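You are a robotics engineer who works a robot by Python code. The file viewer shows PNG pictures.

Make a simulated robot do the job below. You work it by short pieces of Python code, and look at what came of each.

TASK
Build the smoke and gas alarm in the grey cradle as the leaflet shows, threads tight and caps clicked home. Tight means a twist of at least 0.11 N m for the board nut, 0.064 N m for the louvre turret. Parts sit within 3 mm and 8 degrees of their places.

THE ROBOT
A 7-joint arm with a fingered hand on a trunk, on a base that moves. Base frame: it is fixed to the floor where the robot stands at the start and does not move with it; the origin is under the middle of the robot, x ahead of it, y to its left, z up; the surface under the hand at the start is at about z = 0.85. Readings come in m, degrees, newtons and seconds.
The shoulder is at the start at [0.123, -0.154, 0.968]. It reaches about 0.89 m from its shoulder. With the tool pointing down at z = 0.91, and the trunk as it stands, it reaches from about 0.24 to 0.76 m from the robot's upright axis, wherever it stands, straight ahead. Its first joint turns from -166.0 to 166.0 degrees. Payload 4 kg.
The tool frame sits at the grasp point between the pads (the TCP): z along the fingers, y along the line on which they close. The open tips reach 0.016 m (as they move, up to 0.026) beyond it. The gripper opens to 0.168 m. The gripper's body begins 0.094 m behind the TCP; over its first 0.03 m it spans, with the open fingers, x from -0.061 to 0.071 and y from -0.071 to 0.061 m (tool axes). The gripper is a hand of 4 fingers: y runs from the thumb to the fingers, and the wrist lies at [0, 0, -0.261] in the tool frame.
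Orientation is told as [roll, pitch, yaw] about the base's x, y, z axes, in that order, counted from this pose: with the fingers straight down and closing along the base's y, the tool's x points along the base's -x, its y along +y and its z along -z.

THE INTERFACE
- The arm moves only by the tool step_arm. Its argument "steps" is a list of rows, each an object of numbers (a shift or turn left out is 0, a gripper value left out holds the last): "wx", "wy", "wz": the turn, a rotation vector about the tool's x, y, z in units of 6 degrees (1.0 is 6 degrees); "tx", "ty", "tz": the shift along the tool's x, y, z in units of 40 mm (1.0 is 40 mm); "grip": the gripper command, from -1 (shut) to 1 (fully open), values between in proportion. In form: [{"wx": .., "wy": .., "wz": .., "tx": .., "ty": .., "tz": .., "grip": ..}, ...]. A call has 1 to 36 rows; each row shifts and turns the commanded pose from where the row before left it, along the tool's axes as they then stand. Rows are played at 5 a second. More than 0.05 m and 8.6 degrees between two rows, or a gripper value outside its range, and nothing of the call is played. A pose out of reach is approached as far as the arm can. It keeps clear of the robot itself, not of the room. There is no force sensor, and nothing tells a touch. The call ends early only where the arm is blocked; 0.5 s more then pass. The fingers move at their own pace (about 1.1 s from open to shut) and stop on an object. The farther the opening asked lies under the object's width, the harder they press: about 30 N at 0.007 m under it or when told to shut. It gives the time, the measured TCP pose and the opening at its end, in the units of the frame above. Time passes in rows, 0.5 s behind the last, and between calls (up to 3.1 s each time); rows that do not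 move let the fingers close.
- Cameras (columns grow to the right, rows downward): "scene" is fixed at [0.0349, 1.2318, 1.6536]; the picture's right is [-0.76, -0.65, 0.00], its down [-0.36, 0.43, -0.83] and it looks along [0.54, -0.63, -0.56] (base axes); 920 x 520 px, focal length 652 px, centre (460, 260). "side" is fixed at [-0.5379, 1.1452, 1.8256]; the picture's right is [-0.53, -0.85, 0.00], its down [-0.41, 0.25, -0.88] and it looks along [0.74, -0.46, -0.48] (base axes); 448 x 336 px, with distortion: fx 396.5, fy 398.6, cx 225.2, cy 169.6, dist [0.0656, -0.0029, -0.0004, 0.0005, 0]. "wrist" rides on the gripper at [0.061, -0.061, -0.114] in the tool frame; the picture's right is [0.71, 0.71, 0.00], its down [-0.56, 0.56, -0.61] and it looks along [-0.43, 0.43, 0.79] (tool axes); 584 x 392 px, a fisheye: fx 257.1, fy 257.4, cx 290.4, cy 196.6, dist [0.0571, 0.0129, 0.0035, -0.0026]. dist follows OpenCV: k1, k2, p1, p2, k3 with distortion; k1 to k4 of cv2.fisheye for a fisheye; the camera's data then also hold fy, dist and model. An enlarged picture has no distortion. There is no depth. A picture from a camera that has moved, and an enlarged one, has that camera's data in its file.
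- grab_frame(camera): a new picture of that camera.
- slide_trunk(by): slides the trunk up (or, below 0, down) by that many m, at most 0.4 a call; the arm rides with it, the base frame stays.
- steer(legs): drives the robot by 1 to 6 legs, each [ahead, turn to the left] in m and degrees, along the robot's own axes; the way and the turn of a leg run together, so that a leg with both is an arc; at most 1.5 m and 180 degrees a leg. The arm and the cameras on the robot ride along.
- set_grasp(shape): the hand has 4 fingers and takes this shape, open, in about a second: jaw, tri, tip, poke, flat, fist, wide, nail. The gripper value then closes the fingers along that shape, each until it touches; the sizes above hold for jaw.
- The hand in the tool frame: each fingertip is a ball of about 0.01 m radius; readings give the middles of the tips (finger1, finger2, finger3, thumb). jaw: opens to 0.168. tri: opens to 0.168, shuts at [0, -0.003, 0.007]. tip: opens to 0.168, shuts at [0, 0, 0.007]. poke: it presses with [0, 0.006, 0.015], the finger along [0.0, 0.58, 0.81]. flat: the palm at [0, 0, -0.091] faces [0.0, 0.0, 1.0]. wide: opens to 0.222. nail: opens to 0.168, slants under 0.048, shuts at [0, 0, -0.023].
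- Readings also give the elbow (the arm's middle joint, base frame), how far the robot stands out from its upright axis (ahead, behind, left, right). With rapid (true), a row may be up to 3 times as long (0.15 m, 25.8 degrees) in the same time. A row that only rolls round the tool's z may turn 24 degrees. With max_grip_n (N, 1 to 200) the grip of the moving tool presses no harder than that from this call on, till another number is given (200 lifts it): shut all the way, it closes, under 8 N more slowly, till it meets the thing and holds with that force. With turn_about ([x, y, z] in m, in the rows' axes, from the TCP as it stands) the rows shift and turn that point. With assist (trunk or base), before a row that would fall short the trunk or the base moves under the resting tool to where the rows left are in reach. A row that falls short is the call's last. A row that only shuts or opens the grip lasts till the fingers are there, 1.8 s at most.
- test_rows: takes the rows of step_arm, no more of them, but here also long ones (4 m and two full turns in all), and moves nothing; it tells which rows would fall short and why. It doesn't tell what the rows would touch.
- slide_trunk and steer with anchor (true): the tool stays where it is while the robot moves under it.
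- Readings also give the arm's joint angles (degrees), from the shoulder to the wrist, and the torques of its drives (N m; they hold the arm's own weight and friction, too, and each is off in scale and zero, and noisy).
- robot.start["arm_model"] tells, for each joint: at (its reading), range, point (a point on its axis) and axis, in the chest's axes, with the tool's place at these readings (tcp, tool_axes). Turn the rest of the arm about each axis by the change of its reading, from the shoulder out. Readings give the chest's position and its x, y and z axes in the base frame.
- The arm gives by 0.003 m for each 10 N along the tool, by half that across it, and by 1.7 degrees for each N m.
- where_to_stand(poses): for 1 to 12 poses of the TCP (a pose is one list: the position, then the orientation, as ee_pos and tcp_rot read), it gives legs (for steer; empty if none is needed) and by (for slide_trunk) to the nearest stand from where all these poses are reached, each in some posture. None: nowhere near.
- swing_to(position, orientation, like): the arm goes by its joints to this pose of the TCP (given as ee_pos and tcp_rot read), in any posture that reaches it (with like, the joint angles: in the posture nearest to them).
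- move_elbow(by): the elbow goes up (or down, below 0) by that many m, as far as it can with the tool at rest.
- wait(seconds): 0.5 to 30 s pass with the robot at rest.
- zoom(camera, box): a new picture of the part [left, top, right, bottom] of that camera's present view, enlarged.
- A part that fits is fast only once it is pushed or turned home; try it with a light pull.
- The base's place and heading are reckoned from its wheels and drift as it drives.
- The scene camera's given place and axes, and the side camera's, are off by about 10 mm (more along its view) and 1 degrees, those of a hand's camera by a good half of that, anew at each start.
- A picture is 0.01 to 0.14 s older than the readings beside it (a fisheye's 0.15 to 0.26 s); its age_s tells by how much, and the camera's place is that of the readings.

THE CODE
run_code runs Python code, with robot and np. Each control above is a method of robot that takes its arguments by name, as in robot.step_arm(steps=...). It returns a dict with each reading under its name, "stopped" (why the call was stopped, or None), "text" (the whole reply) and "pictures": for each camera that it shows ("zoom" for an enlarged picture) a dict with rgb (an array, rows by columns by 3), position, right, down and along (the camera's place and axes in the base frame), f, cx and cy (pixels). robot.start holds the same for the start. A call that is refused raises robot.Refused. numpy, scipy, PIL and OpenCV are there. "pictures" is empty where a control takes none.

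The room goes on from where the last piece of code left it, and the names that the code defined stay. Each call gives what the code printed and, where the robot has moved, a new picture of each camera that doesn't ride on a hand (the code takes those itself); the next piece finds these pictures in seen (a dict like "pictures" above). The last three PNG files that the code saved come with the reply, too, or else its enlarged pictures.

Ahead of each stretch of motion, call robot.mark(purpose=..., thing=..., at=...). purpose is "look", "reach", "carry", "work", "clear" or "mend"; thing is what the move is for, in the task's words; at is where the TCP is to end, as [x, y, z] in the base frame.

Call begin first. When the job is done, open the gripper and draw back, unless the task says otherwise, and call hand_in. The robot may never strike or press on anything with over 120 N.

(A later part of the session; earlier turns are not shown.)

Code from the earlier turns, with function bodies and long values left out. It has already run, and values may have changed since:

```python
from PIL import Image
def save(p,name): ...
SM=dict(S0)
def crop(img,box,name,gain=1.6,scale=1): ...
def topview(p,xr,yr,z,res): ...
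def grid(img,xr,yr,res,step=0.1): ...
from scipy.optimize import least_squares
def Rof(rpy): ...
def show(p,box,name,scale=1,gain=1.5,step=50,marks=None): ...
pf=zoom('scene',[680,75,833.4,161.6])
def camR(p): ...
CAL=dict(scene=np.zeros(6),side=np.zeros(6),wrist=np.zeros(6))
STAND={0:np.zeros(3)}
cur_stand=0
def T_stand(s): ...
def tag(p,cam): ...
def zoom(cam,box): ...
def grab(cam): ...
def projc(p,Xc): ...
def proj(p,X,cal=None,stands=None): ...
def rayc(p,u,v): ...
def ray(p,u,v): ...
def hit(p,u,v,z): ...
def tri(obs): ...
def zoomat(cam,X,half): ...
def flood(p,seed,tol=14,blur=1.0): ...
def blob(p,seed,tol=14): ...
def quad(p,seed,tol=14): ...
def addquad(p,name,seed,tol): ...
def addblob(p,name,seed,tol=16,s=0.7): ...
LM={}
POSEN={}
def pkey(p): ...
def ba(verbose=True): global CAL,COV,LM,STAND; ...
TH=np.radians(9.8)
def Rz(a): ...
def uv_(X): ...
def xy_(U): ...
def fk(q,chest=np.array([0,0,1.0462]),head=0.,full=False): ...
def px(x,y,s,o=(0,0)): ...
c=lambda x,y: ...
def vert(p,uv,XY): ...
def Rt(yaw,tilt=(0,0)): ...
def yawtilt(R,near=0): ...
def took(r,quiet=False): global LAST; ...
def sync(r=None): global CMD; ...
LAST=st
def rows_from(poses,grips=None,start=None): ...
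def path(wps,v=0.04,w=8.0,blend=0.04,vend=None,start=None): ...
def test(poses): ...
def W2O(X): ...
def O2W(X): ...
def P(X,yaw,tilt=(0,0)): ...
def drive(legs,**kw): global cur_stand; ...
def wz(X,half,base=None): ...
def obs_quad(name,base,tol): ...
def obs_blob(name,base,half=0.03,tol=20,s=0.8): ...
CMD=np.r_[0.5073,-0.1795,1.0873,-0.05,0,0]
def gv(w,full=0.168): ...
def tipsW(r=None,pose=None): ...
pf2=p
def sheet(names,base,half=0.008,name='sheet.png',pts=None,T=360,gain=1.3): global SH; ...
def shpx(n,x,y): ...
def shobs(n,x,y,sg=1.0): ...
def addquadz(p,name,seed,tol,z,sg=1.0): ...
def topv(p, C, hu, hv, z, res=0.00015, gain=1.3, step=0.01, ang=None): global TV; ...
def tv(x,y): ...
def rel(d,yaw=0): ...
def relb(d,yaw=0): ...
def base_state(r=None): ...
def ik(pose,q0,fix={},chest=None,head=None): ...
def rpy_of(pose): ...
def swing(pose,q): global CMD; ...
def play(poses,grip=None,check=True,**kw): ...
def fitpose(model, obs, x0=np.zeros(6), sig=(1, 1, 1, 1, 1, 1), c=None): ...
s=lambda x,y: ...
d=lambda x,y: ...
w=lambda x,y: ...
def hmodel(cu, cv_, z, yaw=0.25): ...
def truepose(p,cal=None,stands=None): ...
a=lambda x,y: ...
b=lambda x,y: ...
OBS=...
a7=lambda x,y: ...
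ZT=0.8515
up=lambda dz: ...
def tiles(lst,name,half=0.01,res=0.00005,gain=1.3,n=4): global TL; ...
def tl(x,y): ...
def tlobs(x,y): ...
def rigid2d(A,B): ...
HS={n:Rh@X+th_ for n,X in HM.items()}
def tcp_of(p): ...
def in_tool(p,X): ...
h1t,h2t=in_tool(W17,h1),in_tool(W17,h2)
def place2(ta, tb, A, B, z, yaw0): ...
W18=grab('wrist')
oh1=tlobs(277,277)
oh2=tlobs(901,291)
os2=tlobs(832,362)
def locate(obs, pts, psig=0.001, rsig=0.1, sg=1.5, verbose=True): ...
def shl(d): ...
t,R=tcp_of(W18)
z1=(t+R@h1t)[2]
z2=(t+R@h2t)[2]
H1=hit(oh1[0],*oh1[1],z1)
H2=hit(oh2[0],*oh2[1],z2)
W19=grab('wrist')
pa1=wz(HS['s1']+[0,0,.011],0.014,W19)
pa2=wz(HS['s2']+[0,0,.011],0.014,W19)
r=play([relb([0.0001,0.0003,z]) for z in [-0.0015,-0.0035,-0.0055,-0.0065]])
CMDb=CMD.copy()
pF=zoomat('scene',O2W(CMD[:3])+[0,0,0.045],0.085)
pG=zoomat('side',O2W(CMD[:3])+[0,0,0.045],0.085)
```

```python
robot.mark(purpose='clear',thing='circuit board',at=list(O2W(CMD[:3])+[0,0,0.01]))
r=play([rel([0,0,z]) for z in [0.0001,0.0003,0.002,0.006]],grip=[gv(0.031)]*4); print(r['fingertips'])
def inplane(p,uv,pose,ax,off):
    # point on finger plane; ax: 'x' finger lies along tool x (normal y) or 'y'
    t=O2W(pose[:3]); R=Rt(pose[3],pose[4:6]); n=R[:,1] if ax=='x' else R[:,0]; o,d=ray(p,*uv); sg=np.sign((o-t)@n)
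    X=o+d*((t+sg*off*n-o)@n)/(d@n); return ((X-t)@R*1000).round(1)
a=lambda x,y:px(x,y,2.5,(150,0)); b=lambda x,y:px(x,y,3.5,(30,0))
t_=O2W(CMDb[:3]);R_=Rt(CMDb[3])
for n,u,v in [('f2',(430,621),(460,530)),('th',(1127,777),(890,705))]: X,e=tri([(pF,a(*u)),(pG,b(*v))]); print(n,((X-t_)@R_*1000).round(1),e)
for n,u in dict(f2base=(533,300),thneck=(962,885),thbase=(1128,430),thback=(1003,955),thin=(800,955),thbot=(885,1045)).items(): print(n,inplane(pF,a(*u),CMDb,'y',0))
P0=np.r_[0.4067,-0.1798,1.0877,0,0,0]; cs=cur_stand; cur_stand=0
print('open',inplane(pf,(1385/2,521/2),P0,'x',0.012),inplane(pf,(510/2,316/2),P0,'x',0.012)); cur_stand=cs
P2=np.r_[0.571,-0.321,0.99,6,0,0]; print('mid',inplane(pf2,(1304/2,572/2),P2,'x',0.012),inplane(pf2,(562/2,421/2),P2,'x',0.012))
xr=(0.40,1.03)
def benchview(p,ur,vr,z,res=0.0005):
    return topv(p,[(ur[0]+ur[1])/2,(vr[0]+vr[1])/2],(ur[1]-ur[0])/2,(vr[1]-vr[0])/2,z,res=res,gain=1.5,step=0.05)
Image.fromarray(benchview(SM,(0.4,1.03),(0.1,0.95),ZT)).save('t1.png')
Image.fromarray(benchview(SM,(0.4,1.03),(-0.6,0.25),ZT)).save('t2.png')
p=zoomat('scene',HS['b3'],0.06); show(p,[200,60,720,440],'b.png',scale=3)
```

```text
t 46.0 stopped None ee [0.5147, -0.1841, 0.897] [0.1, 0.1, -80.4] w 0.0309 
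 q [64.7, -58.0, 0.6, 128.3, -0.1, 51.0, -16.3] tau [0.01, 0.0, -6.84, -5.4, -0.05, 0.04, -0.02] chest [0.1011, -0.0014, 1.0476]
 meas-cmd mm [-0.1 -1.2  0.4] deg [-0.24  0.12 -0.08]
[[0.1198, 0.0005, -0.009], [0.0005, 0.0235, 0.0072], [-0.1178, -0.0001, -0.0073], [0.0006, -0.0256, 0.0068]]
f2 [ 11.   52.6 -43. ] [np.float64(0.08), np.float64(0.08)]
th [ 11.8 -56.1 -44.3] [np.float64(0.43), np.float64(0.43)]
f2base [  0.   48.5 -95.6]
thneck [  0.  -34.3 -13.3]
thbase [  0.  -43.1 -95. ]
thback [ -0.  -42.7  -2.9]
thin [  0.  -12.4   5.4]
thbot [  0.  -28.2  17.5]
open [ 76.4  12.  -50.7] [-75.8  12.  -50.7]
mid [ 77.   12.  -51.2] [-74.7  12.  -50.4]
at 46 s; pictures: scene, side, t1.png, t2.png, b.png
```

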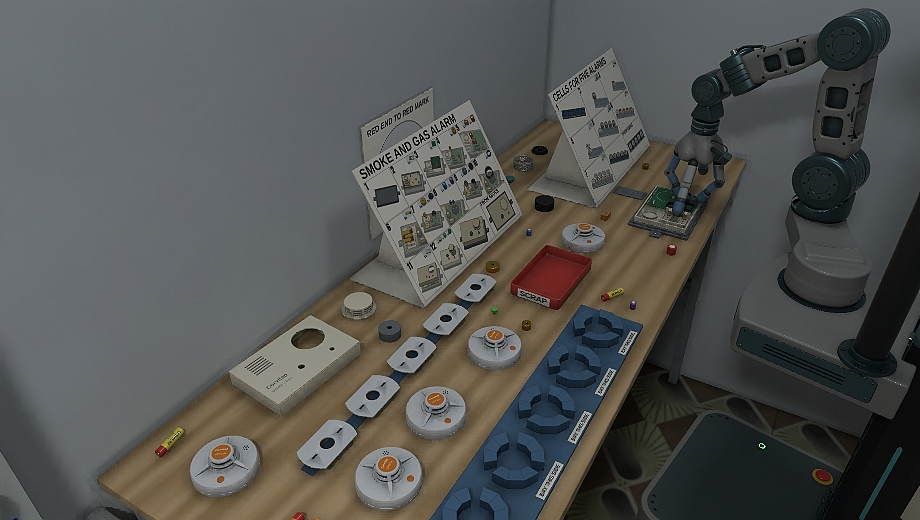

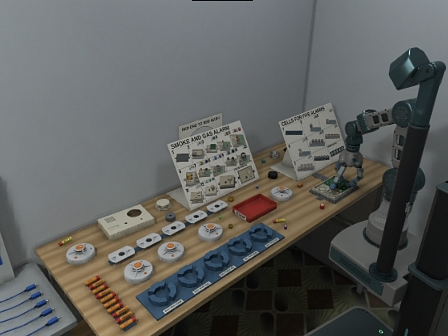

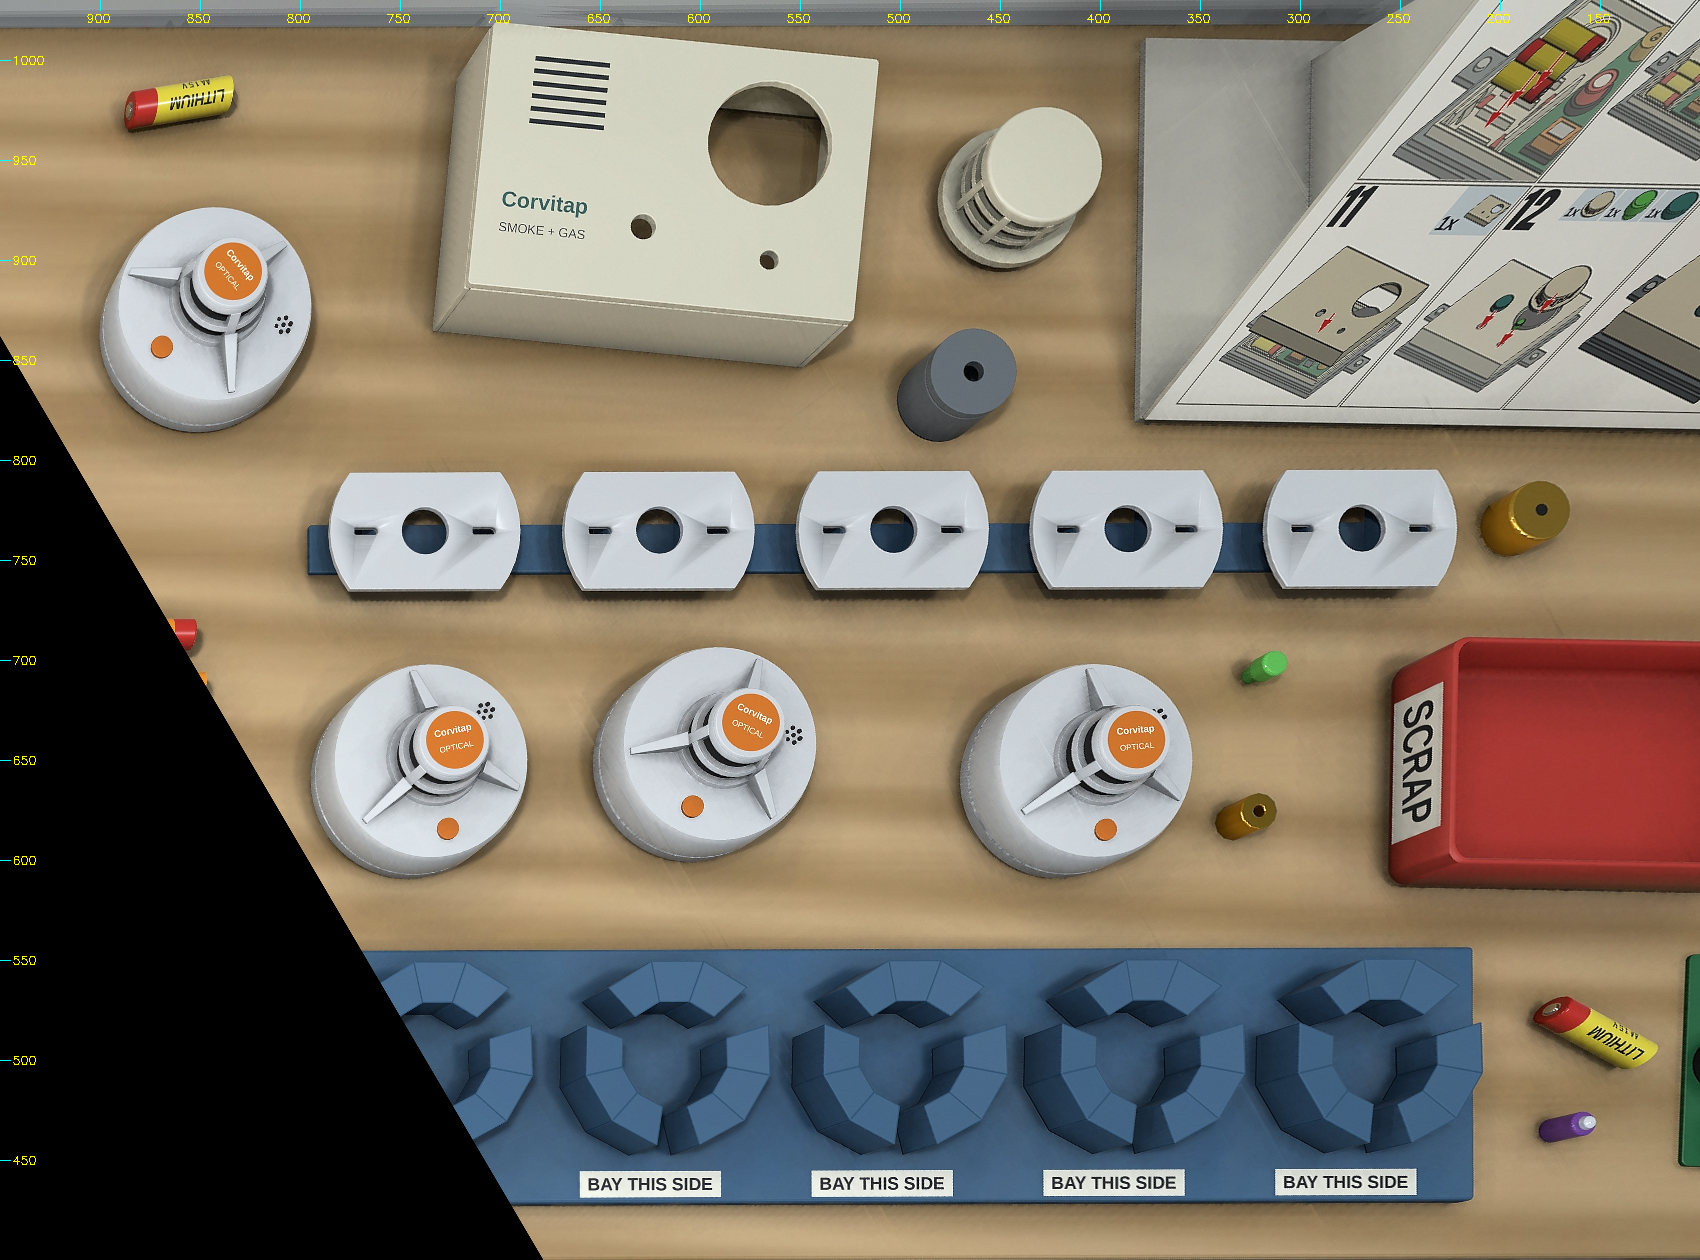

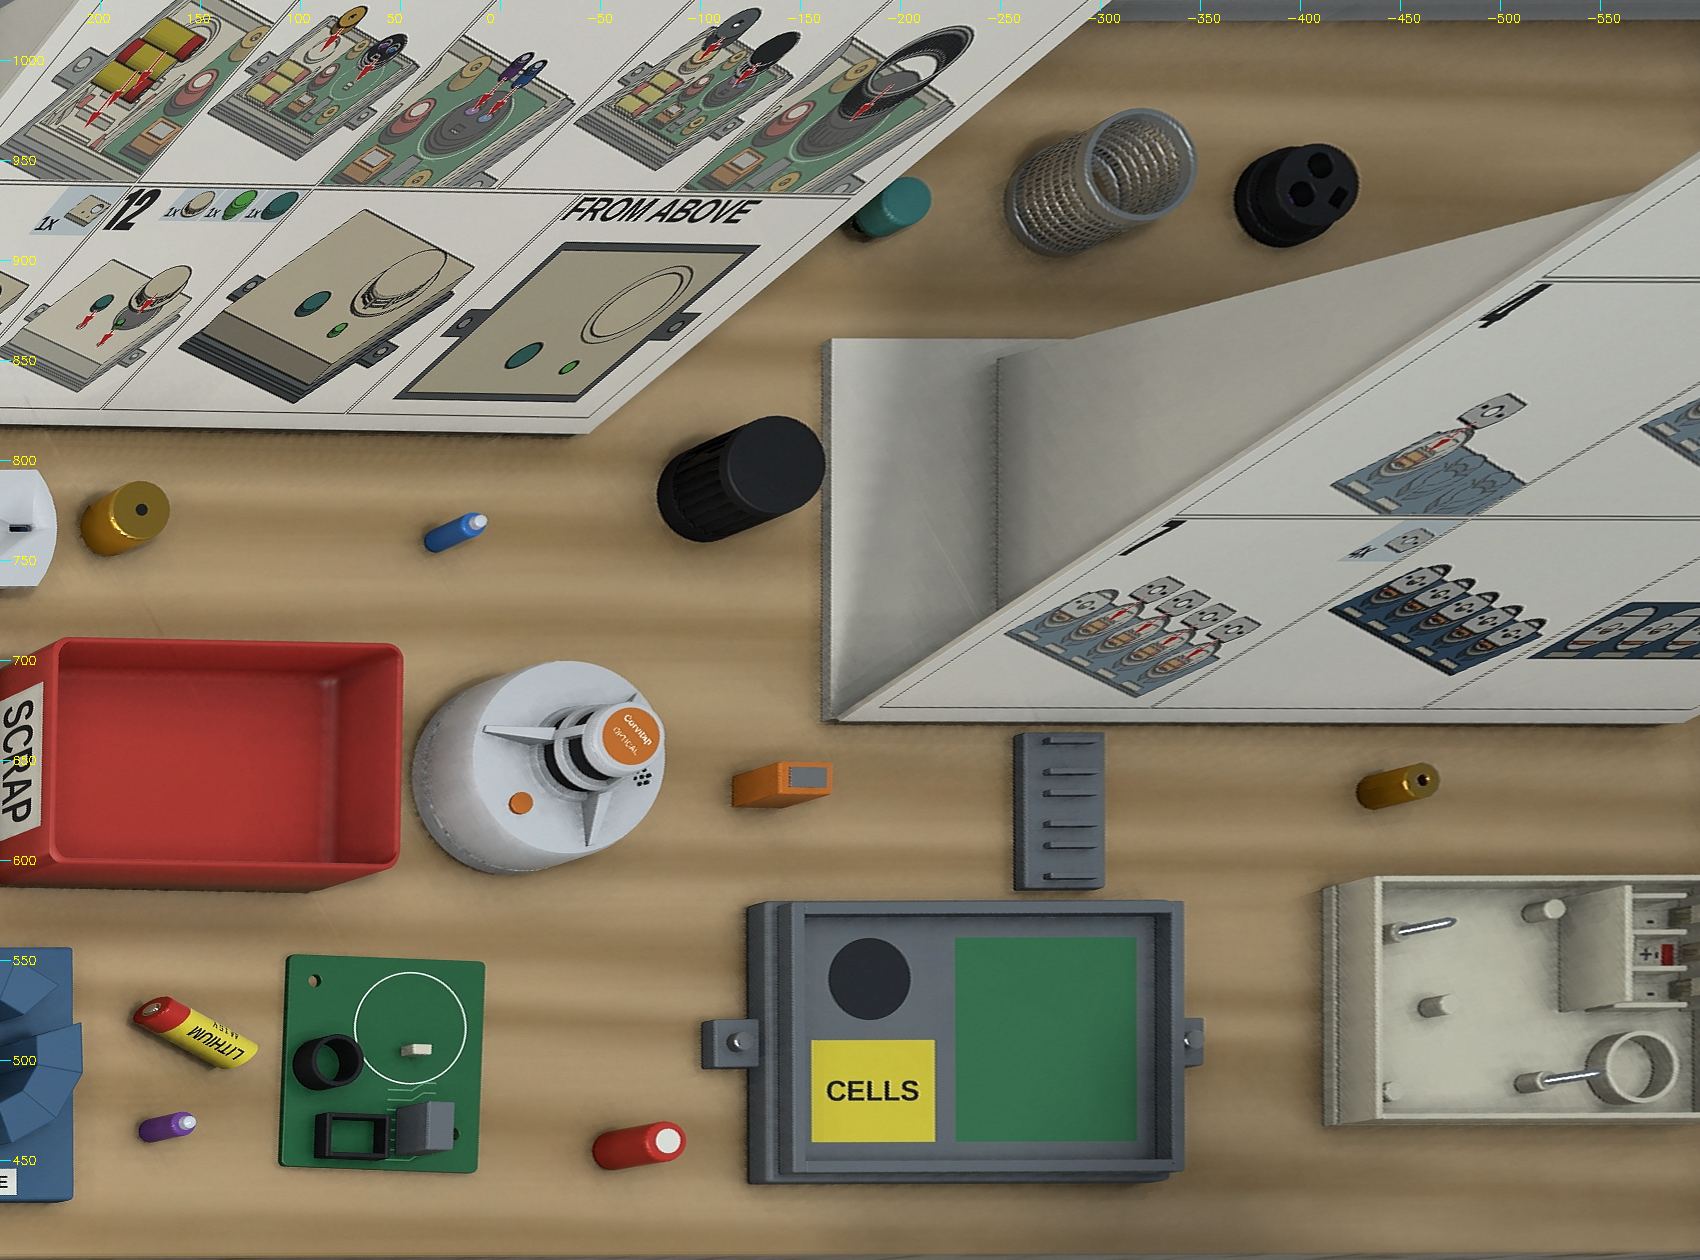

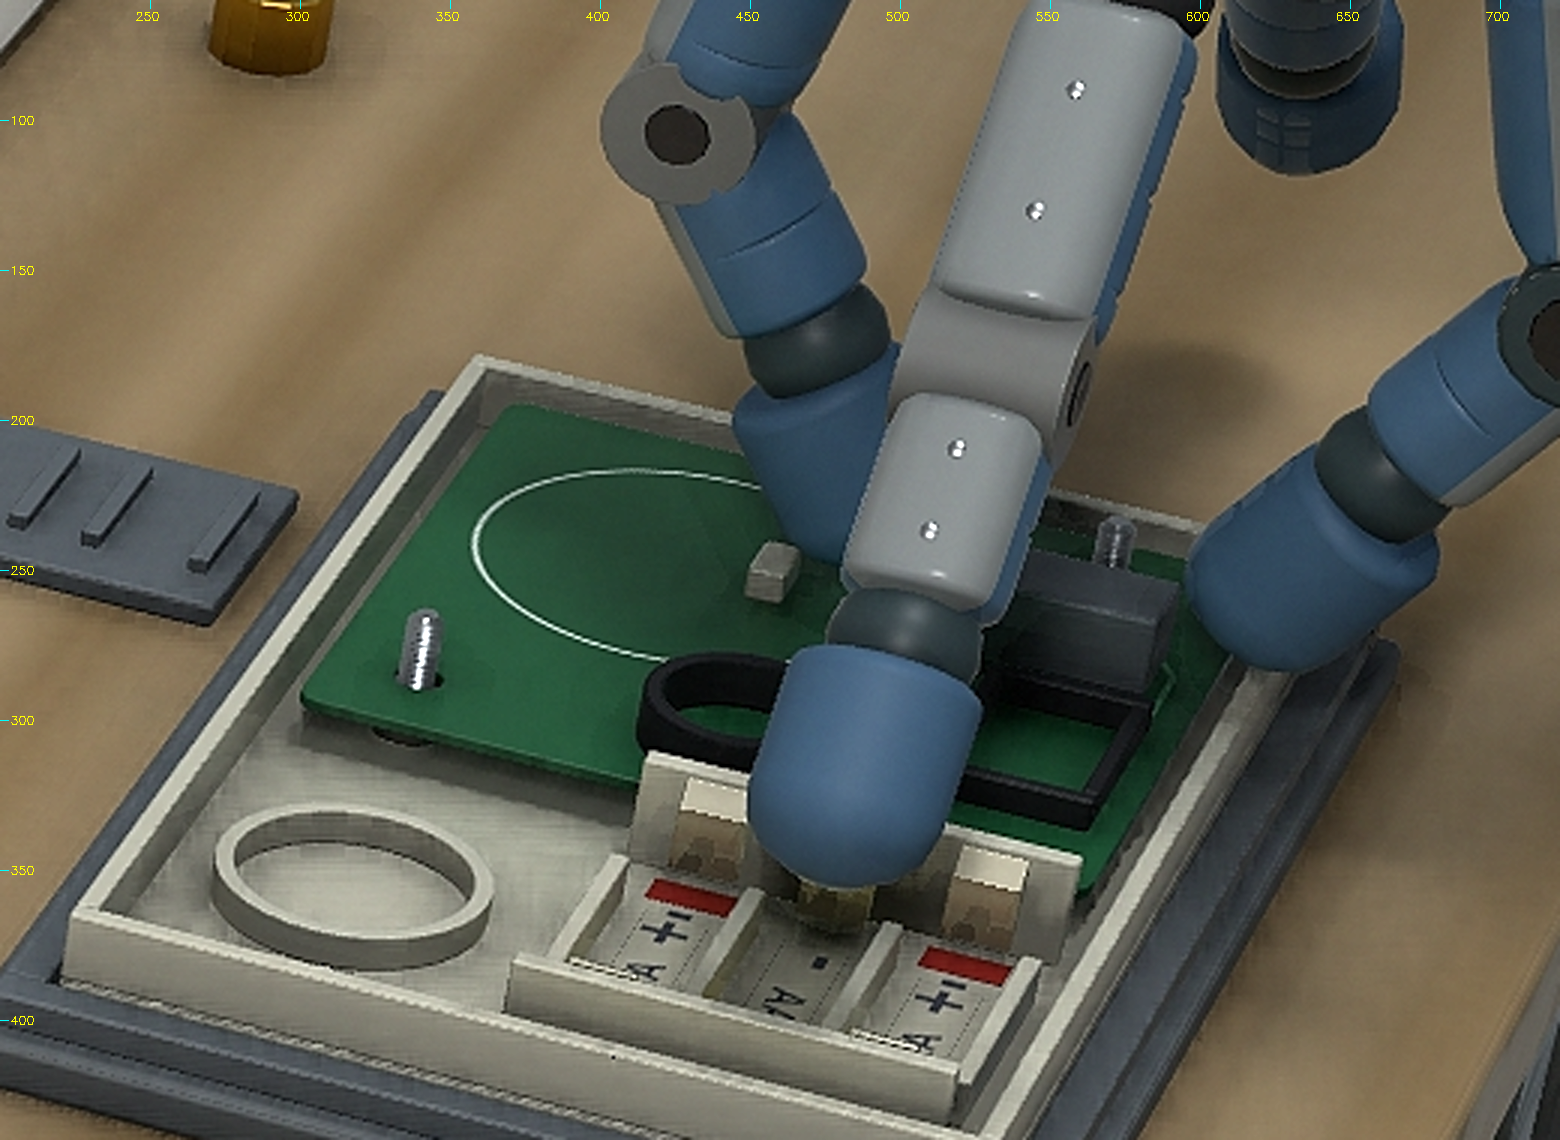

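```python
def finger_spheres(r,z):
    B=np.array([0.045,-0.095]); T=np.array([r,z]); L1,L2=0.0535,0.061; d=T-B; D=min(np.linalg.norm(d),L1+L2-1e-4); e=d/np.linalg.norm(d)
    a=(L1*L1-L2*L2+D*D)/(2*D); h=np.sqrt(max(L1*L1-a*a,0)); K=B+a*e+h*np.array([e[1],-e[0]])
    w=(K-T)/np.linalg.norm(K-T); n=np.array([-w[1],w[0]])  # n: outward
    S=[(B,.013),((B+K)/2,.0135),(B*.25+K*.75,.0135),(K,.0145),(T+w*.045,.012),(T+w*.034,.012),(T+w*.024+n*.001,.011),(T+w*.014+n*.003,.0125),(T+w*.006+n*.002,.0115),(T,.0097)]
    return [(p[0],p[1],rad) for p,rad in S]
def hand_spheres(shape,w,hold=False):
    r=w/2+0.0095; z=0.007 if r<0.094 else 0.007-(r-0.094)*0.66
    F=[(r,z)]*4
    if shape=='tip': F=[(0.1097,0.0005),(r,z),(0.0976,0.006),(r,z)] if hold else [(0.124,-0.0125),(r,z),(0.124,-0.0125),(r,z)]
    S=[];N=[]
    for (rr,zz),d,nm in zip(F,[(1,0),(0,1),(-1,0),(0,-1)],['f1','f2','f3','th']):
        for i,(a,b,c) in enumerate(finger_spheres(rr,zz)): S.append([a*d[0],a*d[1],b,c]); N.append(nm+str(i))
    for t in np.arange(8)*np.pi/4: S.append([.04*np.cos(t),.04*np.sin(t),-.113,.023]); N.append('palm')
    for zz,c in [(-.135,.047),(-.17,.036),(-.2,.036),(-.23,.038),(-.261,.046)]: S.append([0,0,zz,c]); N.append('wrist')
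    S.append([.064,-.064,-.124,.023]); N.append('cam')
    return np.array(S),N
def sd_box(U,lo,hi):
    c=(np.array(lo)+hi)/2; q=np.abs(U-c)-(np.array(hi)-lo)/2; return np.linalg.norm(np.maximum(q,0),axis=1)+np.minimum(q.max(1),0)
def sd_cyl(U,u,v,r,top,bot=0.8):
    q=np.stack([np.hypot(U[:,0]-u,U[:,1]-v)-r,np.abs(U[:,2]-(top+bot)/2)-(top-bot)/2],1); return np.linalg.norm(np.maximum(q,0),axis=1)+np.minimum(q.max(1),0)
def sd_seg(U,a,b,v0,v1,th):
    a=np.array(a);b=np.array(b); p=U[:,[0,2]]-a; t=np.clip(p@(b-a)/((b-a)@(b-a)),0,1); d=np.linalg.norm(p-t[:,None]*(b-a),axis=1)-th
    dv=np.maximum(np.maximum(v0-U[:,1],U[:,1]-v1),0); return np.where(dv>0,np.hypot(np.maximum(d,0),dv),d)
OB={}
def cyl(n,*a): OB[n]=lambda U,a=a:sd_cyl(U,*a)
def box_(n,u0,u1,v0,v1,top): OB[n]=lambda U,a=([u0,v0,0.8],[u1,v1,top]):sd_box(U,*a)
for i,(u,v) in enumerate([(.865,.849),(.642,.744),(.65,.603),(.642,.42),(.644,-.007)]): cyl(f'A{i+1}',u,v,.051,.874); cyl(f'A{i+1}t',u,v,.024,.891)
box_('trayL',.586,.696,.249,.256,.877);box_('trayR',.584,.694,.086,.093,.877);box_('trayN',.584,.591,.088,.256,.877);box_('trayF',.689,.696,.088,.256,.877); box_('trayB',.586,.696,.088,.256,.855)
box_('jig',.428,.555,.215,.8,.858)
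for k in range(5): cyl(f'ring{k}',.492,.275+.116*k,.05,.877)
box_('brk',.731,.79,.228,.8,.868)
OB['L1']=lambda U:sd_seg(U,(.813,.855),(.963,1.114),-.042,.376,.003); OB['L2']=lambda U:sd_seg(U,(.666,.855),(.816,1.113),-.582,-.164,.003)
OB['L1s']=lambda U:sd_seg(U,(1.0,.855),(.93,1.05),.04,.296,.003); OB['L2s']=lambda U:sd_seg(U,(.852,.855),(.785,1.05),-.5,-.246,.003)
box_('L1f',.812,1.011,-.04,.378,.855); box_('L2f',.665,.862,-.58,-.163,.855)
OB['back']=lambda U:1.028-U[:,0]; OB['right']=lambda U:U[:,1]+.642
box_('rack',.586,.663,-.298,-.257,.858); box_('cradle',.438,.576,-.321,-.123,.865)
for n,a_ in dict(N1=(.6338,-.4363,.009,.864),N2=(.619,.333,.009,.864),red=(.4555,-.057,.0105,.870),purple=(.466,.173,.007,.87),blue=(.76,.031,.006,.87),green=(.693,.323,.007,.866),piezo=(.767,.195,.015,.865),lab=(.783,-.103,.025,.873),horn=(.831,.479,.022,.873),turret=(.93,.447,.035,.875),teal=(.921,-.186,.012,.864),mesh=(.929,-.28,.027,.875),chamber=(.929,-.392,.025,.861)).items(): cyl(n,*a_)
box_('orange',.627,.643,-.14,-.116,.865); box_('C1',.495,.53,.13,.185,.866); box_('C2',.965,.992,.84,.89,.866); box_('C3',.9,.95,-.127,-.09,.866); box_('cover',.846,1.0,.535,.734,.882)
box_('wallN',.4475,.4505,-.312,-.132,.8748);box_('wallF',.5645,.5675,-.312,-.132,.8748);box_('wallL',.4475,.5675,-.135,-.132,.8748);box_('wallR',.4475,.5675,-.312,-.309,.8748)
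box_('bayL',.4555,.5125,-.140,-.137,.880);box_('bayR',.4555,.5125,-.2025,-.1995,.880);box_('ribs',.4555,.5125,-.188,-.152,.872); box_('floor',.4475,.5675,-.312,-.132,.8655); cyl('pring',.5415,-.170,.018,.870)
box_('board',.4555,.5605,-.304,-.207,.8725); box_('relay',.462,.486,-.273,-.261,.8837); box_('rsock',.4605,.4825,-.2525,-.2205,.8775); cyl('csock',.5065,-.2225,.013,.8797); cyl('stud1',.5473,-.2185,.0025,.8826); cyl('stud2',.4743,-.2906,.0025,.8826)
def clear(U,yaw,shape,w,hold=False,tilt=(0,0),skip=(),n=3,extra=None):
    S,N=hand_spheres(shape,w,hold)
    if extra is not None: S=np.vstack([S,extra]); N=N+['load']*len(extra)
    C=np.asarray(U)+S[:,:3]@(Rz(-TH)@Rt(yaw,tilt)).T; out=[]
    for k,f in OB.items():
        if k in skip: continue
        d=f(C)-S[:,3]; i=d.argmin(); out.append((round(d[i]*1000,1),k,N[i]))
    return [(float(a),b,c) for a,b,c in sorted(out)[:n]]
for yaw in range(-90,91,10): print(yaw,clear([.619,.333,.8685],yaw,'tip',0.028,skip=['N2'],n=2),clear([.619,.333,.8685],yaw,'tip',0.016,True,skip=['N2'],n=2))
for yaw in range(-120,30,15): print('N1',yaw,clear([.6338,-.4363,.8685],yaw,'jaw',0.026,skip=['N1'],n=2))
```

```text
-90 [(-7.1, 'A4t', 'f17'), (-2.7, 'A4', 'f19')] [(-19.4, 'A4t', 'f17'), (-15.7, 'A4', 'f19')]
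-80 [(-2.7, 'A4', 'f19'), (1.3, 'A4t', 'f16')] [(-15.7, 'A4', 'f19'), (-9.3, 'A4t', 'f16')]
-70 [(-0.5, 'A4', 'f19'), (13.1, 'A4t', 'f15')] [(-13.4, 'A4', 'f19'), (-2.8, 'trayL', 'f37')]
-60 [(11.8, 'A4', 'f18'), (16.3, 'trayB', 'f39')] [(-7.2, 'trayL', 'f37'), (-2.2, 'trayB', 'f39')]
-50 [(-1.1, 'trayF', 'f39'), (6.7, 'A4', 'f27')] [(-12.9, 'trayL', 'f37'), (-2.2, 'trayB', 'f39')]
-40 [(-4.7, 'trayF', 'f39'), (0.7, 'ring1', 'f19')] [(-8.8, 'trayL', 'f38'), (-3.7, 'trayF', 'f38')]
-30 [(-5.7, 'ring1', 'f19'), (-2.6, 'A4', 'f27')] [(-15.3, 'ring1', 'f19'), (0.3, 'jig', 'f19')]
-20 [(-5.7, 'ring1', 'f19'), (-5.6, 'A4', 'f27')] [(-18.7, 'ring1', 'f19'), (-0.7, 'A4', 'f26')]
-10 [(-7.2, 'A4', 'f27'), (-5.7, 'ring1', 'f19')] [(-18.7, 'ring1', 'f19'), (-1.8, 'A4', 'f26')]
0 [(-7.2, 'A4', 'f27'), (-5.7, 'ring1', 'f19')] [(-16.1, 'ring1', 'f19'), (-1.8, 'A4', 'f26')]
10 [(-5.6, 'A4', 'f27'), (-1.1, 'ring0', 'f19')] [(-0.9, 'ring0', 'f18'), (-0.7, 'A4', 'f26')]
20 [(-5.7, 'ring0', 'f19'), (-2.6, 'A4', 'f27')] [(-16.7, 'ring0', 'f19'), (0.3, 'jig', 'f19')]
30 [(-5.7, 'ring0', 'f19'), (1.7, 'A4', 'f27')] [(-18.7, 'ring0', 'f19'), (0.3, 'jig', 'f19')]
40 [(-5.7, 'ring0', 'f19'), (4.2, 'brk', 'f39')] [(-18.7, 'ring0', 'f19'), (0.3, 'jig', 'f19')]
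50 [(-5.7, 'ring0', 'f19'), (11.8, 'A4', 'f38')] [(-14.6, 'ring0', 'f19'), (-7.0, 'A4', 'f37')]
60 [(-0.5, 'A4', 'f39'), (1.5, 'ring0', 'f19')] [(-19.4, 'A4', 'f39'), (0.3, 'jig', 'f19')]
70 [(-2.7, 'A4', 'f39'), (1.3, 'A4t', 'f36')] [(-21.2, 'A4', 'f39'), (-11.8, 'A4t', 'f37')]
80 [(-7.1, 'A4t', 'f37'), (-2.7, 'A4', 'f39')] [(-26.9, 'A4t', 'f37'), (-21.2, 'A4', 'f39')]
90 [(-7.1, 'A4t', 'f37'), (-2.7, 'A4', 'f39')] [(-26.9, 'A4t', 'f37'), (-21.2, 'A4', 'f39')]
N1 -120 [(-1.4, 'L2', 'f27'), (2.8, 'L2f', 'f28')]
N1 -105 [(-6.4, 'L2', 'f23'), (0.5, 'L2f', 'f28')]
N1 -90 [(-10.2, 'L2', 'f23'), (-0.5, 'L2f', 'f28')]
N1 -75 [(-10.8, 'L2', 'f23'), (-0.6, 'L2f', 'f28')]
N1 -60 [(-7.9, 'L2', 'f23'), (0.1, 'L2f', 'f28')]
N1 -45 [(-2.8, 'L2', 'f27'), (1.9, 'L2f', 'f28')]
N1 -30 [(-1.4, 'L2', 'f37'), (2.8, 'L2f', 'f38')]
N1 -15 [(-6.4, 'L2', 'f33'), (0.5, 'L2f', 'f38')]
N1 0 [(-10.2, 'L2', 'f33'), (-0.5, 'L2f', 'f38')]
N1 15 [(-10.8, 'L2', 'f33'), (-0.6, 'L2f', 'f38')]
at 46 s; pictures: none, as the robot has not moved
```

```python
N2=xy_([0.619,0.333,0.8637])
robot.mark(purpose='reach',thing='board nut',at=[N2[0],N2[1],0.869])
pp=path([rel([0,0,0.04]),P([N2[0],N2[1],0.94],-60),P([N2[0],N2[1],0.905],-60)],v=0.048,blend=0.03)
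r=play(pp,grip=gv(0.029)); print(r['fingertips'])
W20=grab('wrist'); show(W20,[0,0,584,392],'w.png',scale=2,gain=1.1,marks=proj(W20,np.array([LM['A4'],N2])))
pN=wz(N2,0.02,W20); pNs=zoomat('scene',N2,0.03); pNd=zoomat('side',N2,0.03)
tiles([(pN,uv_(N2),0.8637),(pNs,uv_(N2),0.8637),(pNd,uv_(N2),0.8637)],'a.png',half=0.016,res=0.00006,n=3)
```

```text
t 49.8 stopped None ee [0.554, 0.4329, 0.906] [0.1, 0.0, -60.1] w 0.0293 
 q [-6.5, -54.9, 38.4, 71.6, 0.2, 69.9, 31.2] tau [0.63, -0.45, -15.87, -5.75, -0.11, -0.1, 0.02] chest [0.1012, -0.0012, 1.0478]
 meas-cmd mm [0.2 0.6 1. ] deg [-0.08  0.05 -0.09]
[[0.1244, -0.0005, -0.013], [-0.0002, 0.0236, 0.0067], [-0.1242, -0.0012, -0.0133], [-0.0002, -0.0243, 0.0065]]
at 50 s; pictures: scene, side, w.png, a.png
```

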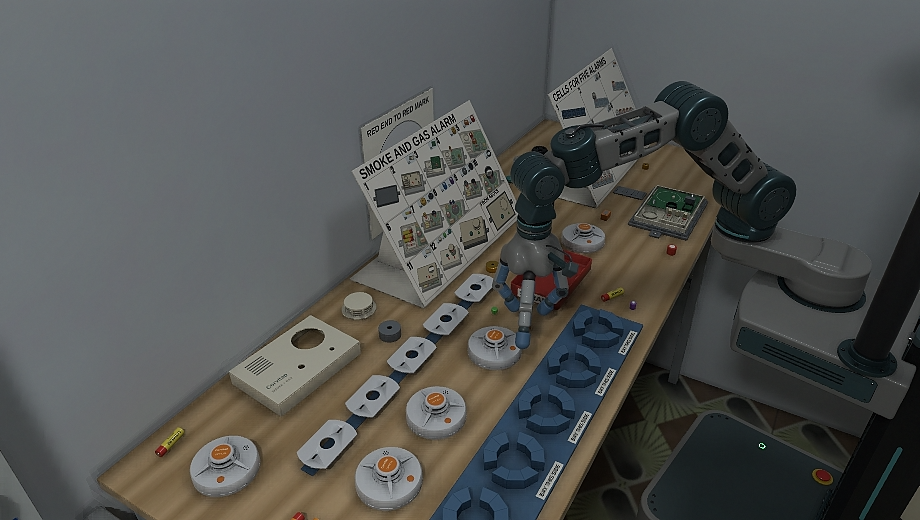

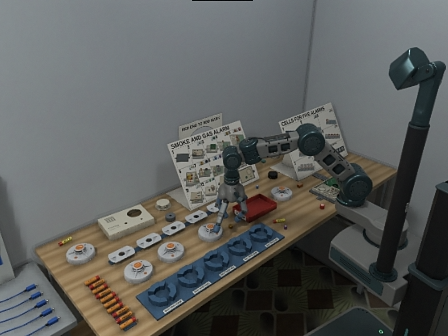

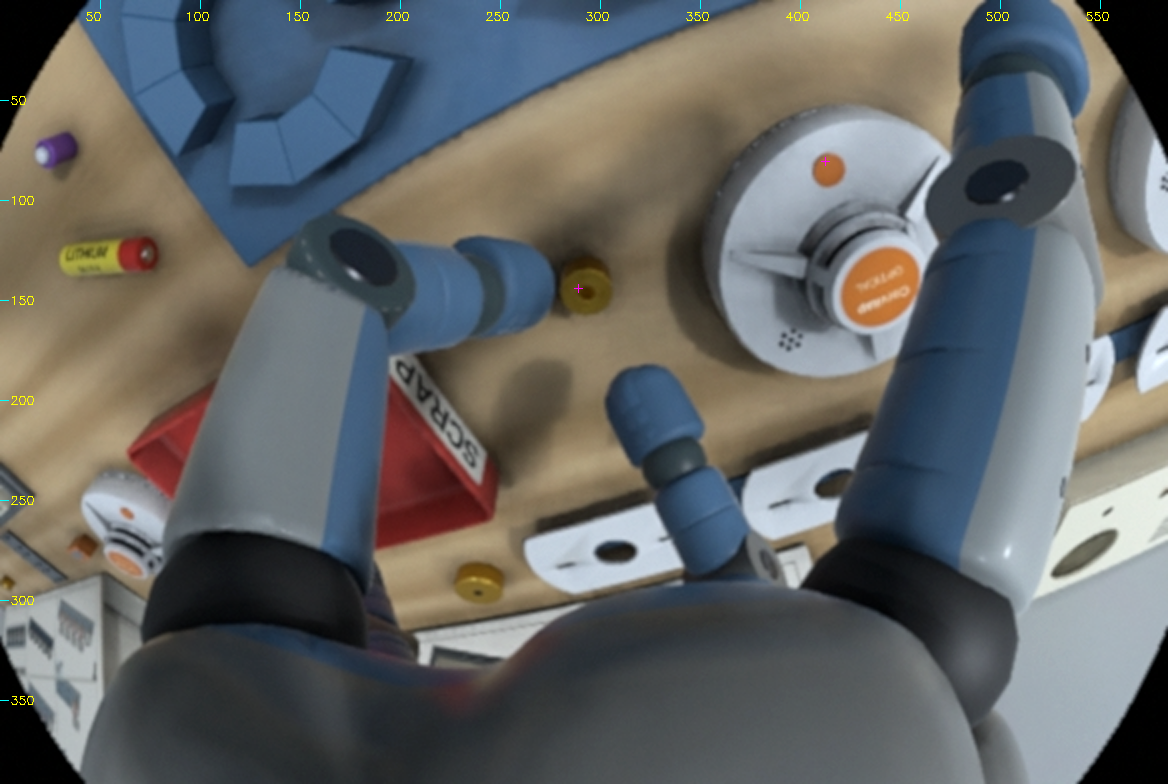

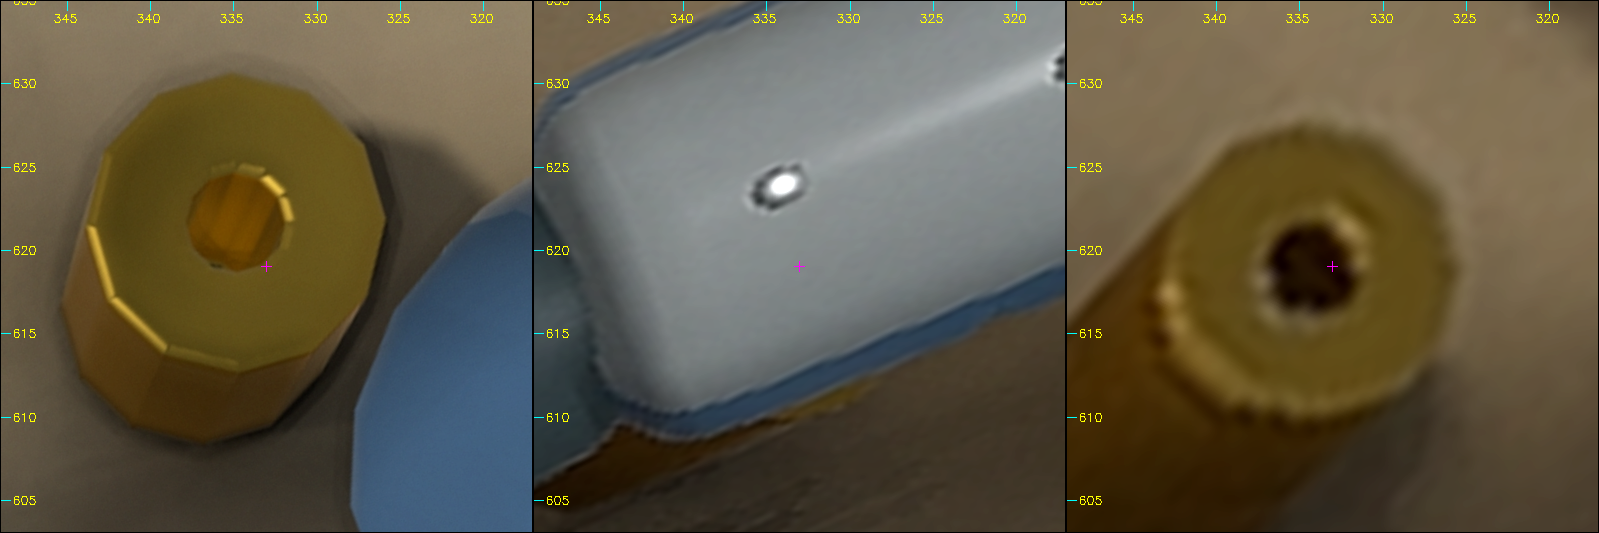

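```python
pn_,un_=tlobs(238,222); OBS.append(('N2',pn_,un_,1.)); pd_,ud_=tlobs(1311,270); OBS.append(('N2',pd_,ud_,.7))
c,ax=blob(SM,(2640+519,1320+618),14); print(c,ax); OBS.append(('N2',SM,np.array([2640+519.5,1320+618.]),1.))
obs_blob('A4',W20,0.015,22); obs_blob('pz',W20,0.02,12)
ba(); print(uv_(LM['N2']))
t,R=tcp_of(W20); print('tcp',uv_(t),uv_(O2W(CMD[:3])))
print(clear([.6205,.3345,.8688],-62,'tip',0.027,skip=['N2']))
```

```text
[3159.49633789 1938.41088867] (9.686460494995117, 17.350685119628906)
A4 [16.3 41.1] [142.1 195.9]
pz [ 18.5 -31.3] [203.7 245.7]
scene [  1.6   0.6 -11. ] [-0.43 -0.37  0.32] +- [2.9 1.8 2.9] [0.08 0.1  0.09]
side [-6.9 -2.6 -7.2] [0.09 0.4  0.21] +- [3.6 2.6 3.3] [0.1  0.11 0.08]
wrist [0.5 6.2 4.5] [ 0.18 -0.15  0.12] +- [0.6 0.9 1. ] [0.07 0.09 0.08]
stand 1 [-0.6 -0.3] 0.05
rms 0.5 bad []
known [-0.9 -0.2  0.4 -0.4  0.6 -0.1 -0.3  0.2 -0.6 -0.1  0.7 -0.   0.3  0.2]
pose noise [[-0.13, 0.42, -0.68, 0.02, -0.02, -0.02], [0.07, 0.08, 0.69, 0.01, -0.02, -0.03], [0.78, 0.1, 0.5, 0.01, 0.02, -0.0], [-0.49, 0.58, -3.27, -0.08, -0.02, -0.03], [-0.05, -0.37, 0.34, -0.03, 0.02, 0.15], [-0.11, -0.62, -0.04, 0.04, 0.0, -0.03], [0.01, -0.04, 0.64, 0.03, 0.01, 0.02]]
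[0.62236989 0.33307241 0.85986697]
tcp [0.61724548 0.33303968 0.9098984 ] [0.61833756 0.3321553  0.905     ]
[(9.0, 'A4', 'f18'), (16.6, 'trayB', 'f39'), (18.5, 'trayL', 'f37')]
at 50 s; pictures: 327_zoom.png, 328_zoom.png
```

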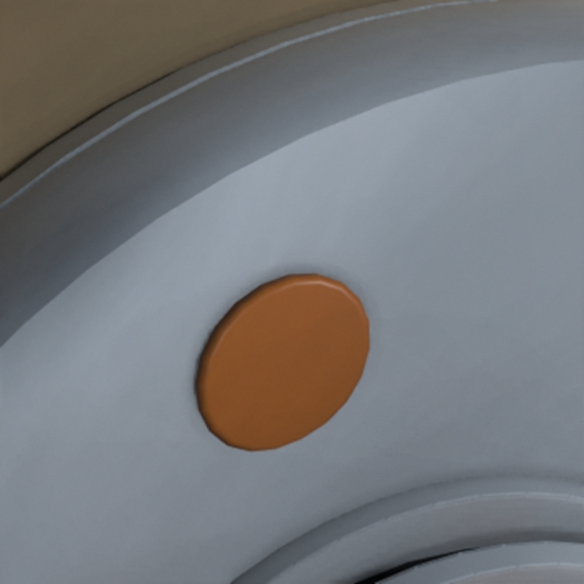

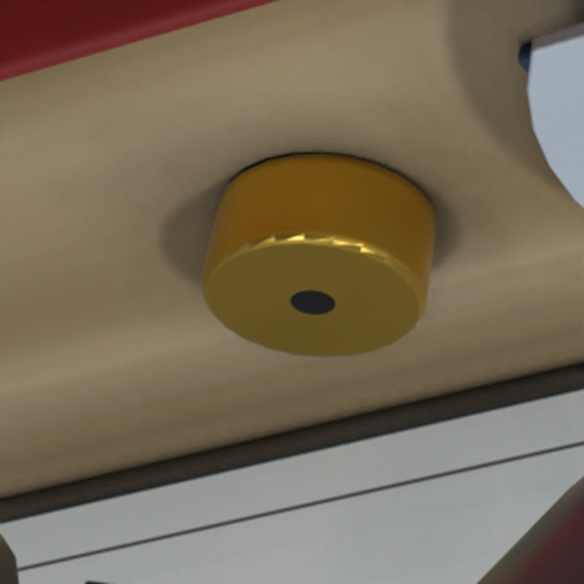

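```python
o=OBS.pop(); OBS.append(('pz',o[1],np.array([312.5,302.]),1.5))
ba(); print(uv_(LM['N2']))
t,R=tcp_of(W20); print('tcp',uv_(t),uv_(O2W(CMD[:3])))
for n in ['HFL','HNL','HFR','HNR','gFL','N1','hNL','A4','A5','pz','red']: print(n,uv_(LM[n]).round(4))
```

```text
scene [ 5.   0.2 -7.8] [-0.37 -0.46  0.43] +- [2.7 1.7 2.8] [0.07 0.1  0.09]
side [-4.3 -0.9 -2.8] [0.18 0.37 0.29] +- [3.4 2.6 3.2] [0.09 0.11 0.08]
wrist [0.2 6.7 4.8] [ 0.2  -0.12  0.13] +- [0.6 0.9 1. ] [0.07 0.08 0.08]
stand 1 [-0.7  0.3] 0.04
rms 0.42 bad []
known [-0.8 -0.3  0.2 -0.3  0.4 -0.1 -0.3  0.2 -0.5 -0.1  0.6 -0.   0.2  0.2]
pose noise [[-0.14, 0.6, -0.73, -0.0, -0.03, -0.02], [-0.19, 0.0, 0.41, 0.01, -0.02, -0.04], [0.59, 0.47, 0.24, -0.01, 0.02, -0.0], [-0.29, -0.5, 0.07, 0.01, -0.0, -0.01], [0.02, -0.28, 0.1, -0.04, 0.03, 0.14], [0.21, -0.25, -0.31, 0.03, 0.01, -0.04], [-0.17, 0.15, 0.23, 0.01, -0.0, 0.01]]
[0.62039813 0.33450753 0.86384423]
tcp [0.61833194 0.33329879 0.90648582] [0.6183916  0.33262252 0.905     ]
HFL [ 0.5668 -0.1316  0.8746]
HNL [ 0.4473 -0.132   0.8757]
HFR [ 0.568  -0.3121  0.8736]
HNR [ 0.4487 -0.312   0.8739]
gFL [ 0.5587 -0.2124  0.8595]
N1 [ 0.6335 -0.437   0.8636]
hNL [ 0.4664 -0.4102  0.865 ]
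A4 [0.6069 0.4201 0.8738]
A5 [0.6188 0.0232 0.8738]
pz [0.768  0.1959 0.8646]
red [ 0.4551 -0.0541  0.8698]
at 50 s; pictures: none, as the robot has not moved
```

```python
import inspect
names=[k for k,v in globals().items() if callable(v) and getattr(v,'__module__',None) in (None,'__main__',globals().get('__name__')) and not k.startswith('_')]
print({k:v for k,v in LAST.items() if k not in('pictures',)})
w0=grab('wrist'); show(w0,[0,0,584,392],'a.png',scale=2)
z=wz(LM['N2'],0.03,w0); show(z,[0,0,2000,2000],'b.png')
Image.open('leaf.png').save('c.png')
```

```text
{'stopped': None, 'text': "time_s: 49.8\nee_pos: [0.554, 0.4329, 0.906]\ntcp_rot: [0.1, 0.0, -60.1]\ngrip_width: 0.0293\nshape: tip\nfingertips: [[0.1244, -0.0005, -0.013], [-0.0002, 0.0236, 0.0067], [-0.1242, -0.0012, -0.0133], [-0.0002, -0.0243, 0.0065]]\njoint angles: [-6.5, -54.9, 38.4, 71.6, 0.2, 69.9, 31.2]\njoint torques: [0.63, -0.45, -15.87, -5.75, -0.11, -0.1, 0.02]\nelbow: [0.4156, 0.1861, 1.2284]\njoints allow a turn about the tool's z of: [140.0, -200.0]\ntrunk travel left (down, up): [-0.532, 0.058]\nrobot x, y, heading: [0.1036, -0.0016, -0.3]\nstands out: [0.529, 0.255, 0.557, 0.267]\nchest position: [0.1012, -0.0012, 1.0478]\nchest axes: [[1.0, -0.0014, -0.0001], [0.0014, 1.0, -0.0001], [0.0001, 0.0001, 1.0]]", 'time_s': 49.8, 'ee_pos': [0.554, 0.4329, 0.906], 'tcp_rot': [0.1, 0.0, -60.1], 'grip_width': 0.0293, 'shape': 'tip', 'fingertips': [[0.1244, -0.0005, -0.013], [-0.0002, 0.0236, 0.0067], [-0.1242, -0.0012, -0.0133], [-0.0002, -0.0243, 0.0065]], 'joint angles': [-6.5, -54.9, 38.4, 71.6, 0.2, 69.9, 31.2], 'joint torques': [0.63, -0.45, -15.87, -5.75, -0.11, -0.1, 0.02], 'elbow': [0.4156, 0.1861, 1.2284], "joints allow a turn about the tool's z of": [140.0, -200.0], 'trunk travel left (down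, up)': [-0.532, 0.058], 'robot x, y, heading': [0.1036, -0.0016, -0.3], 'stands out': [0.529, 0.255, 0.557, 0.267], 'chest position': [0.1012, -0.0012, 1.0478], 'chest axes': [[1.0, -0.0014, -0.0001], [0.0014, 1.0, -0.0001], [0.0001, 0.0001, 1.0]]}
at 50 s; pictures: a.png, b.png, c.png
```

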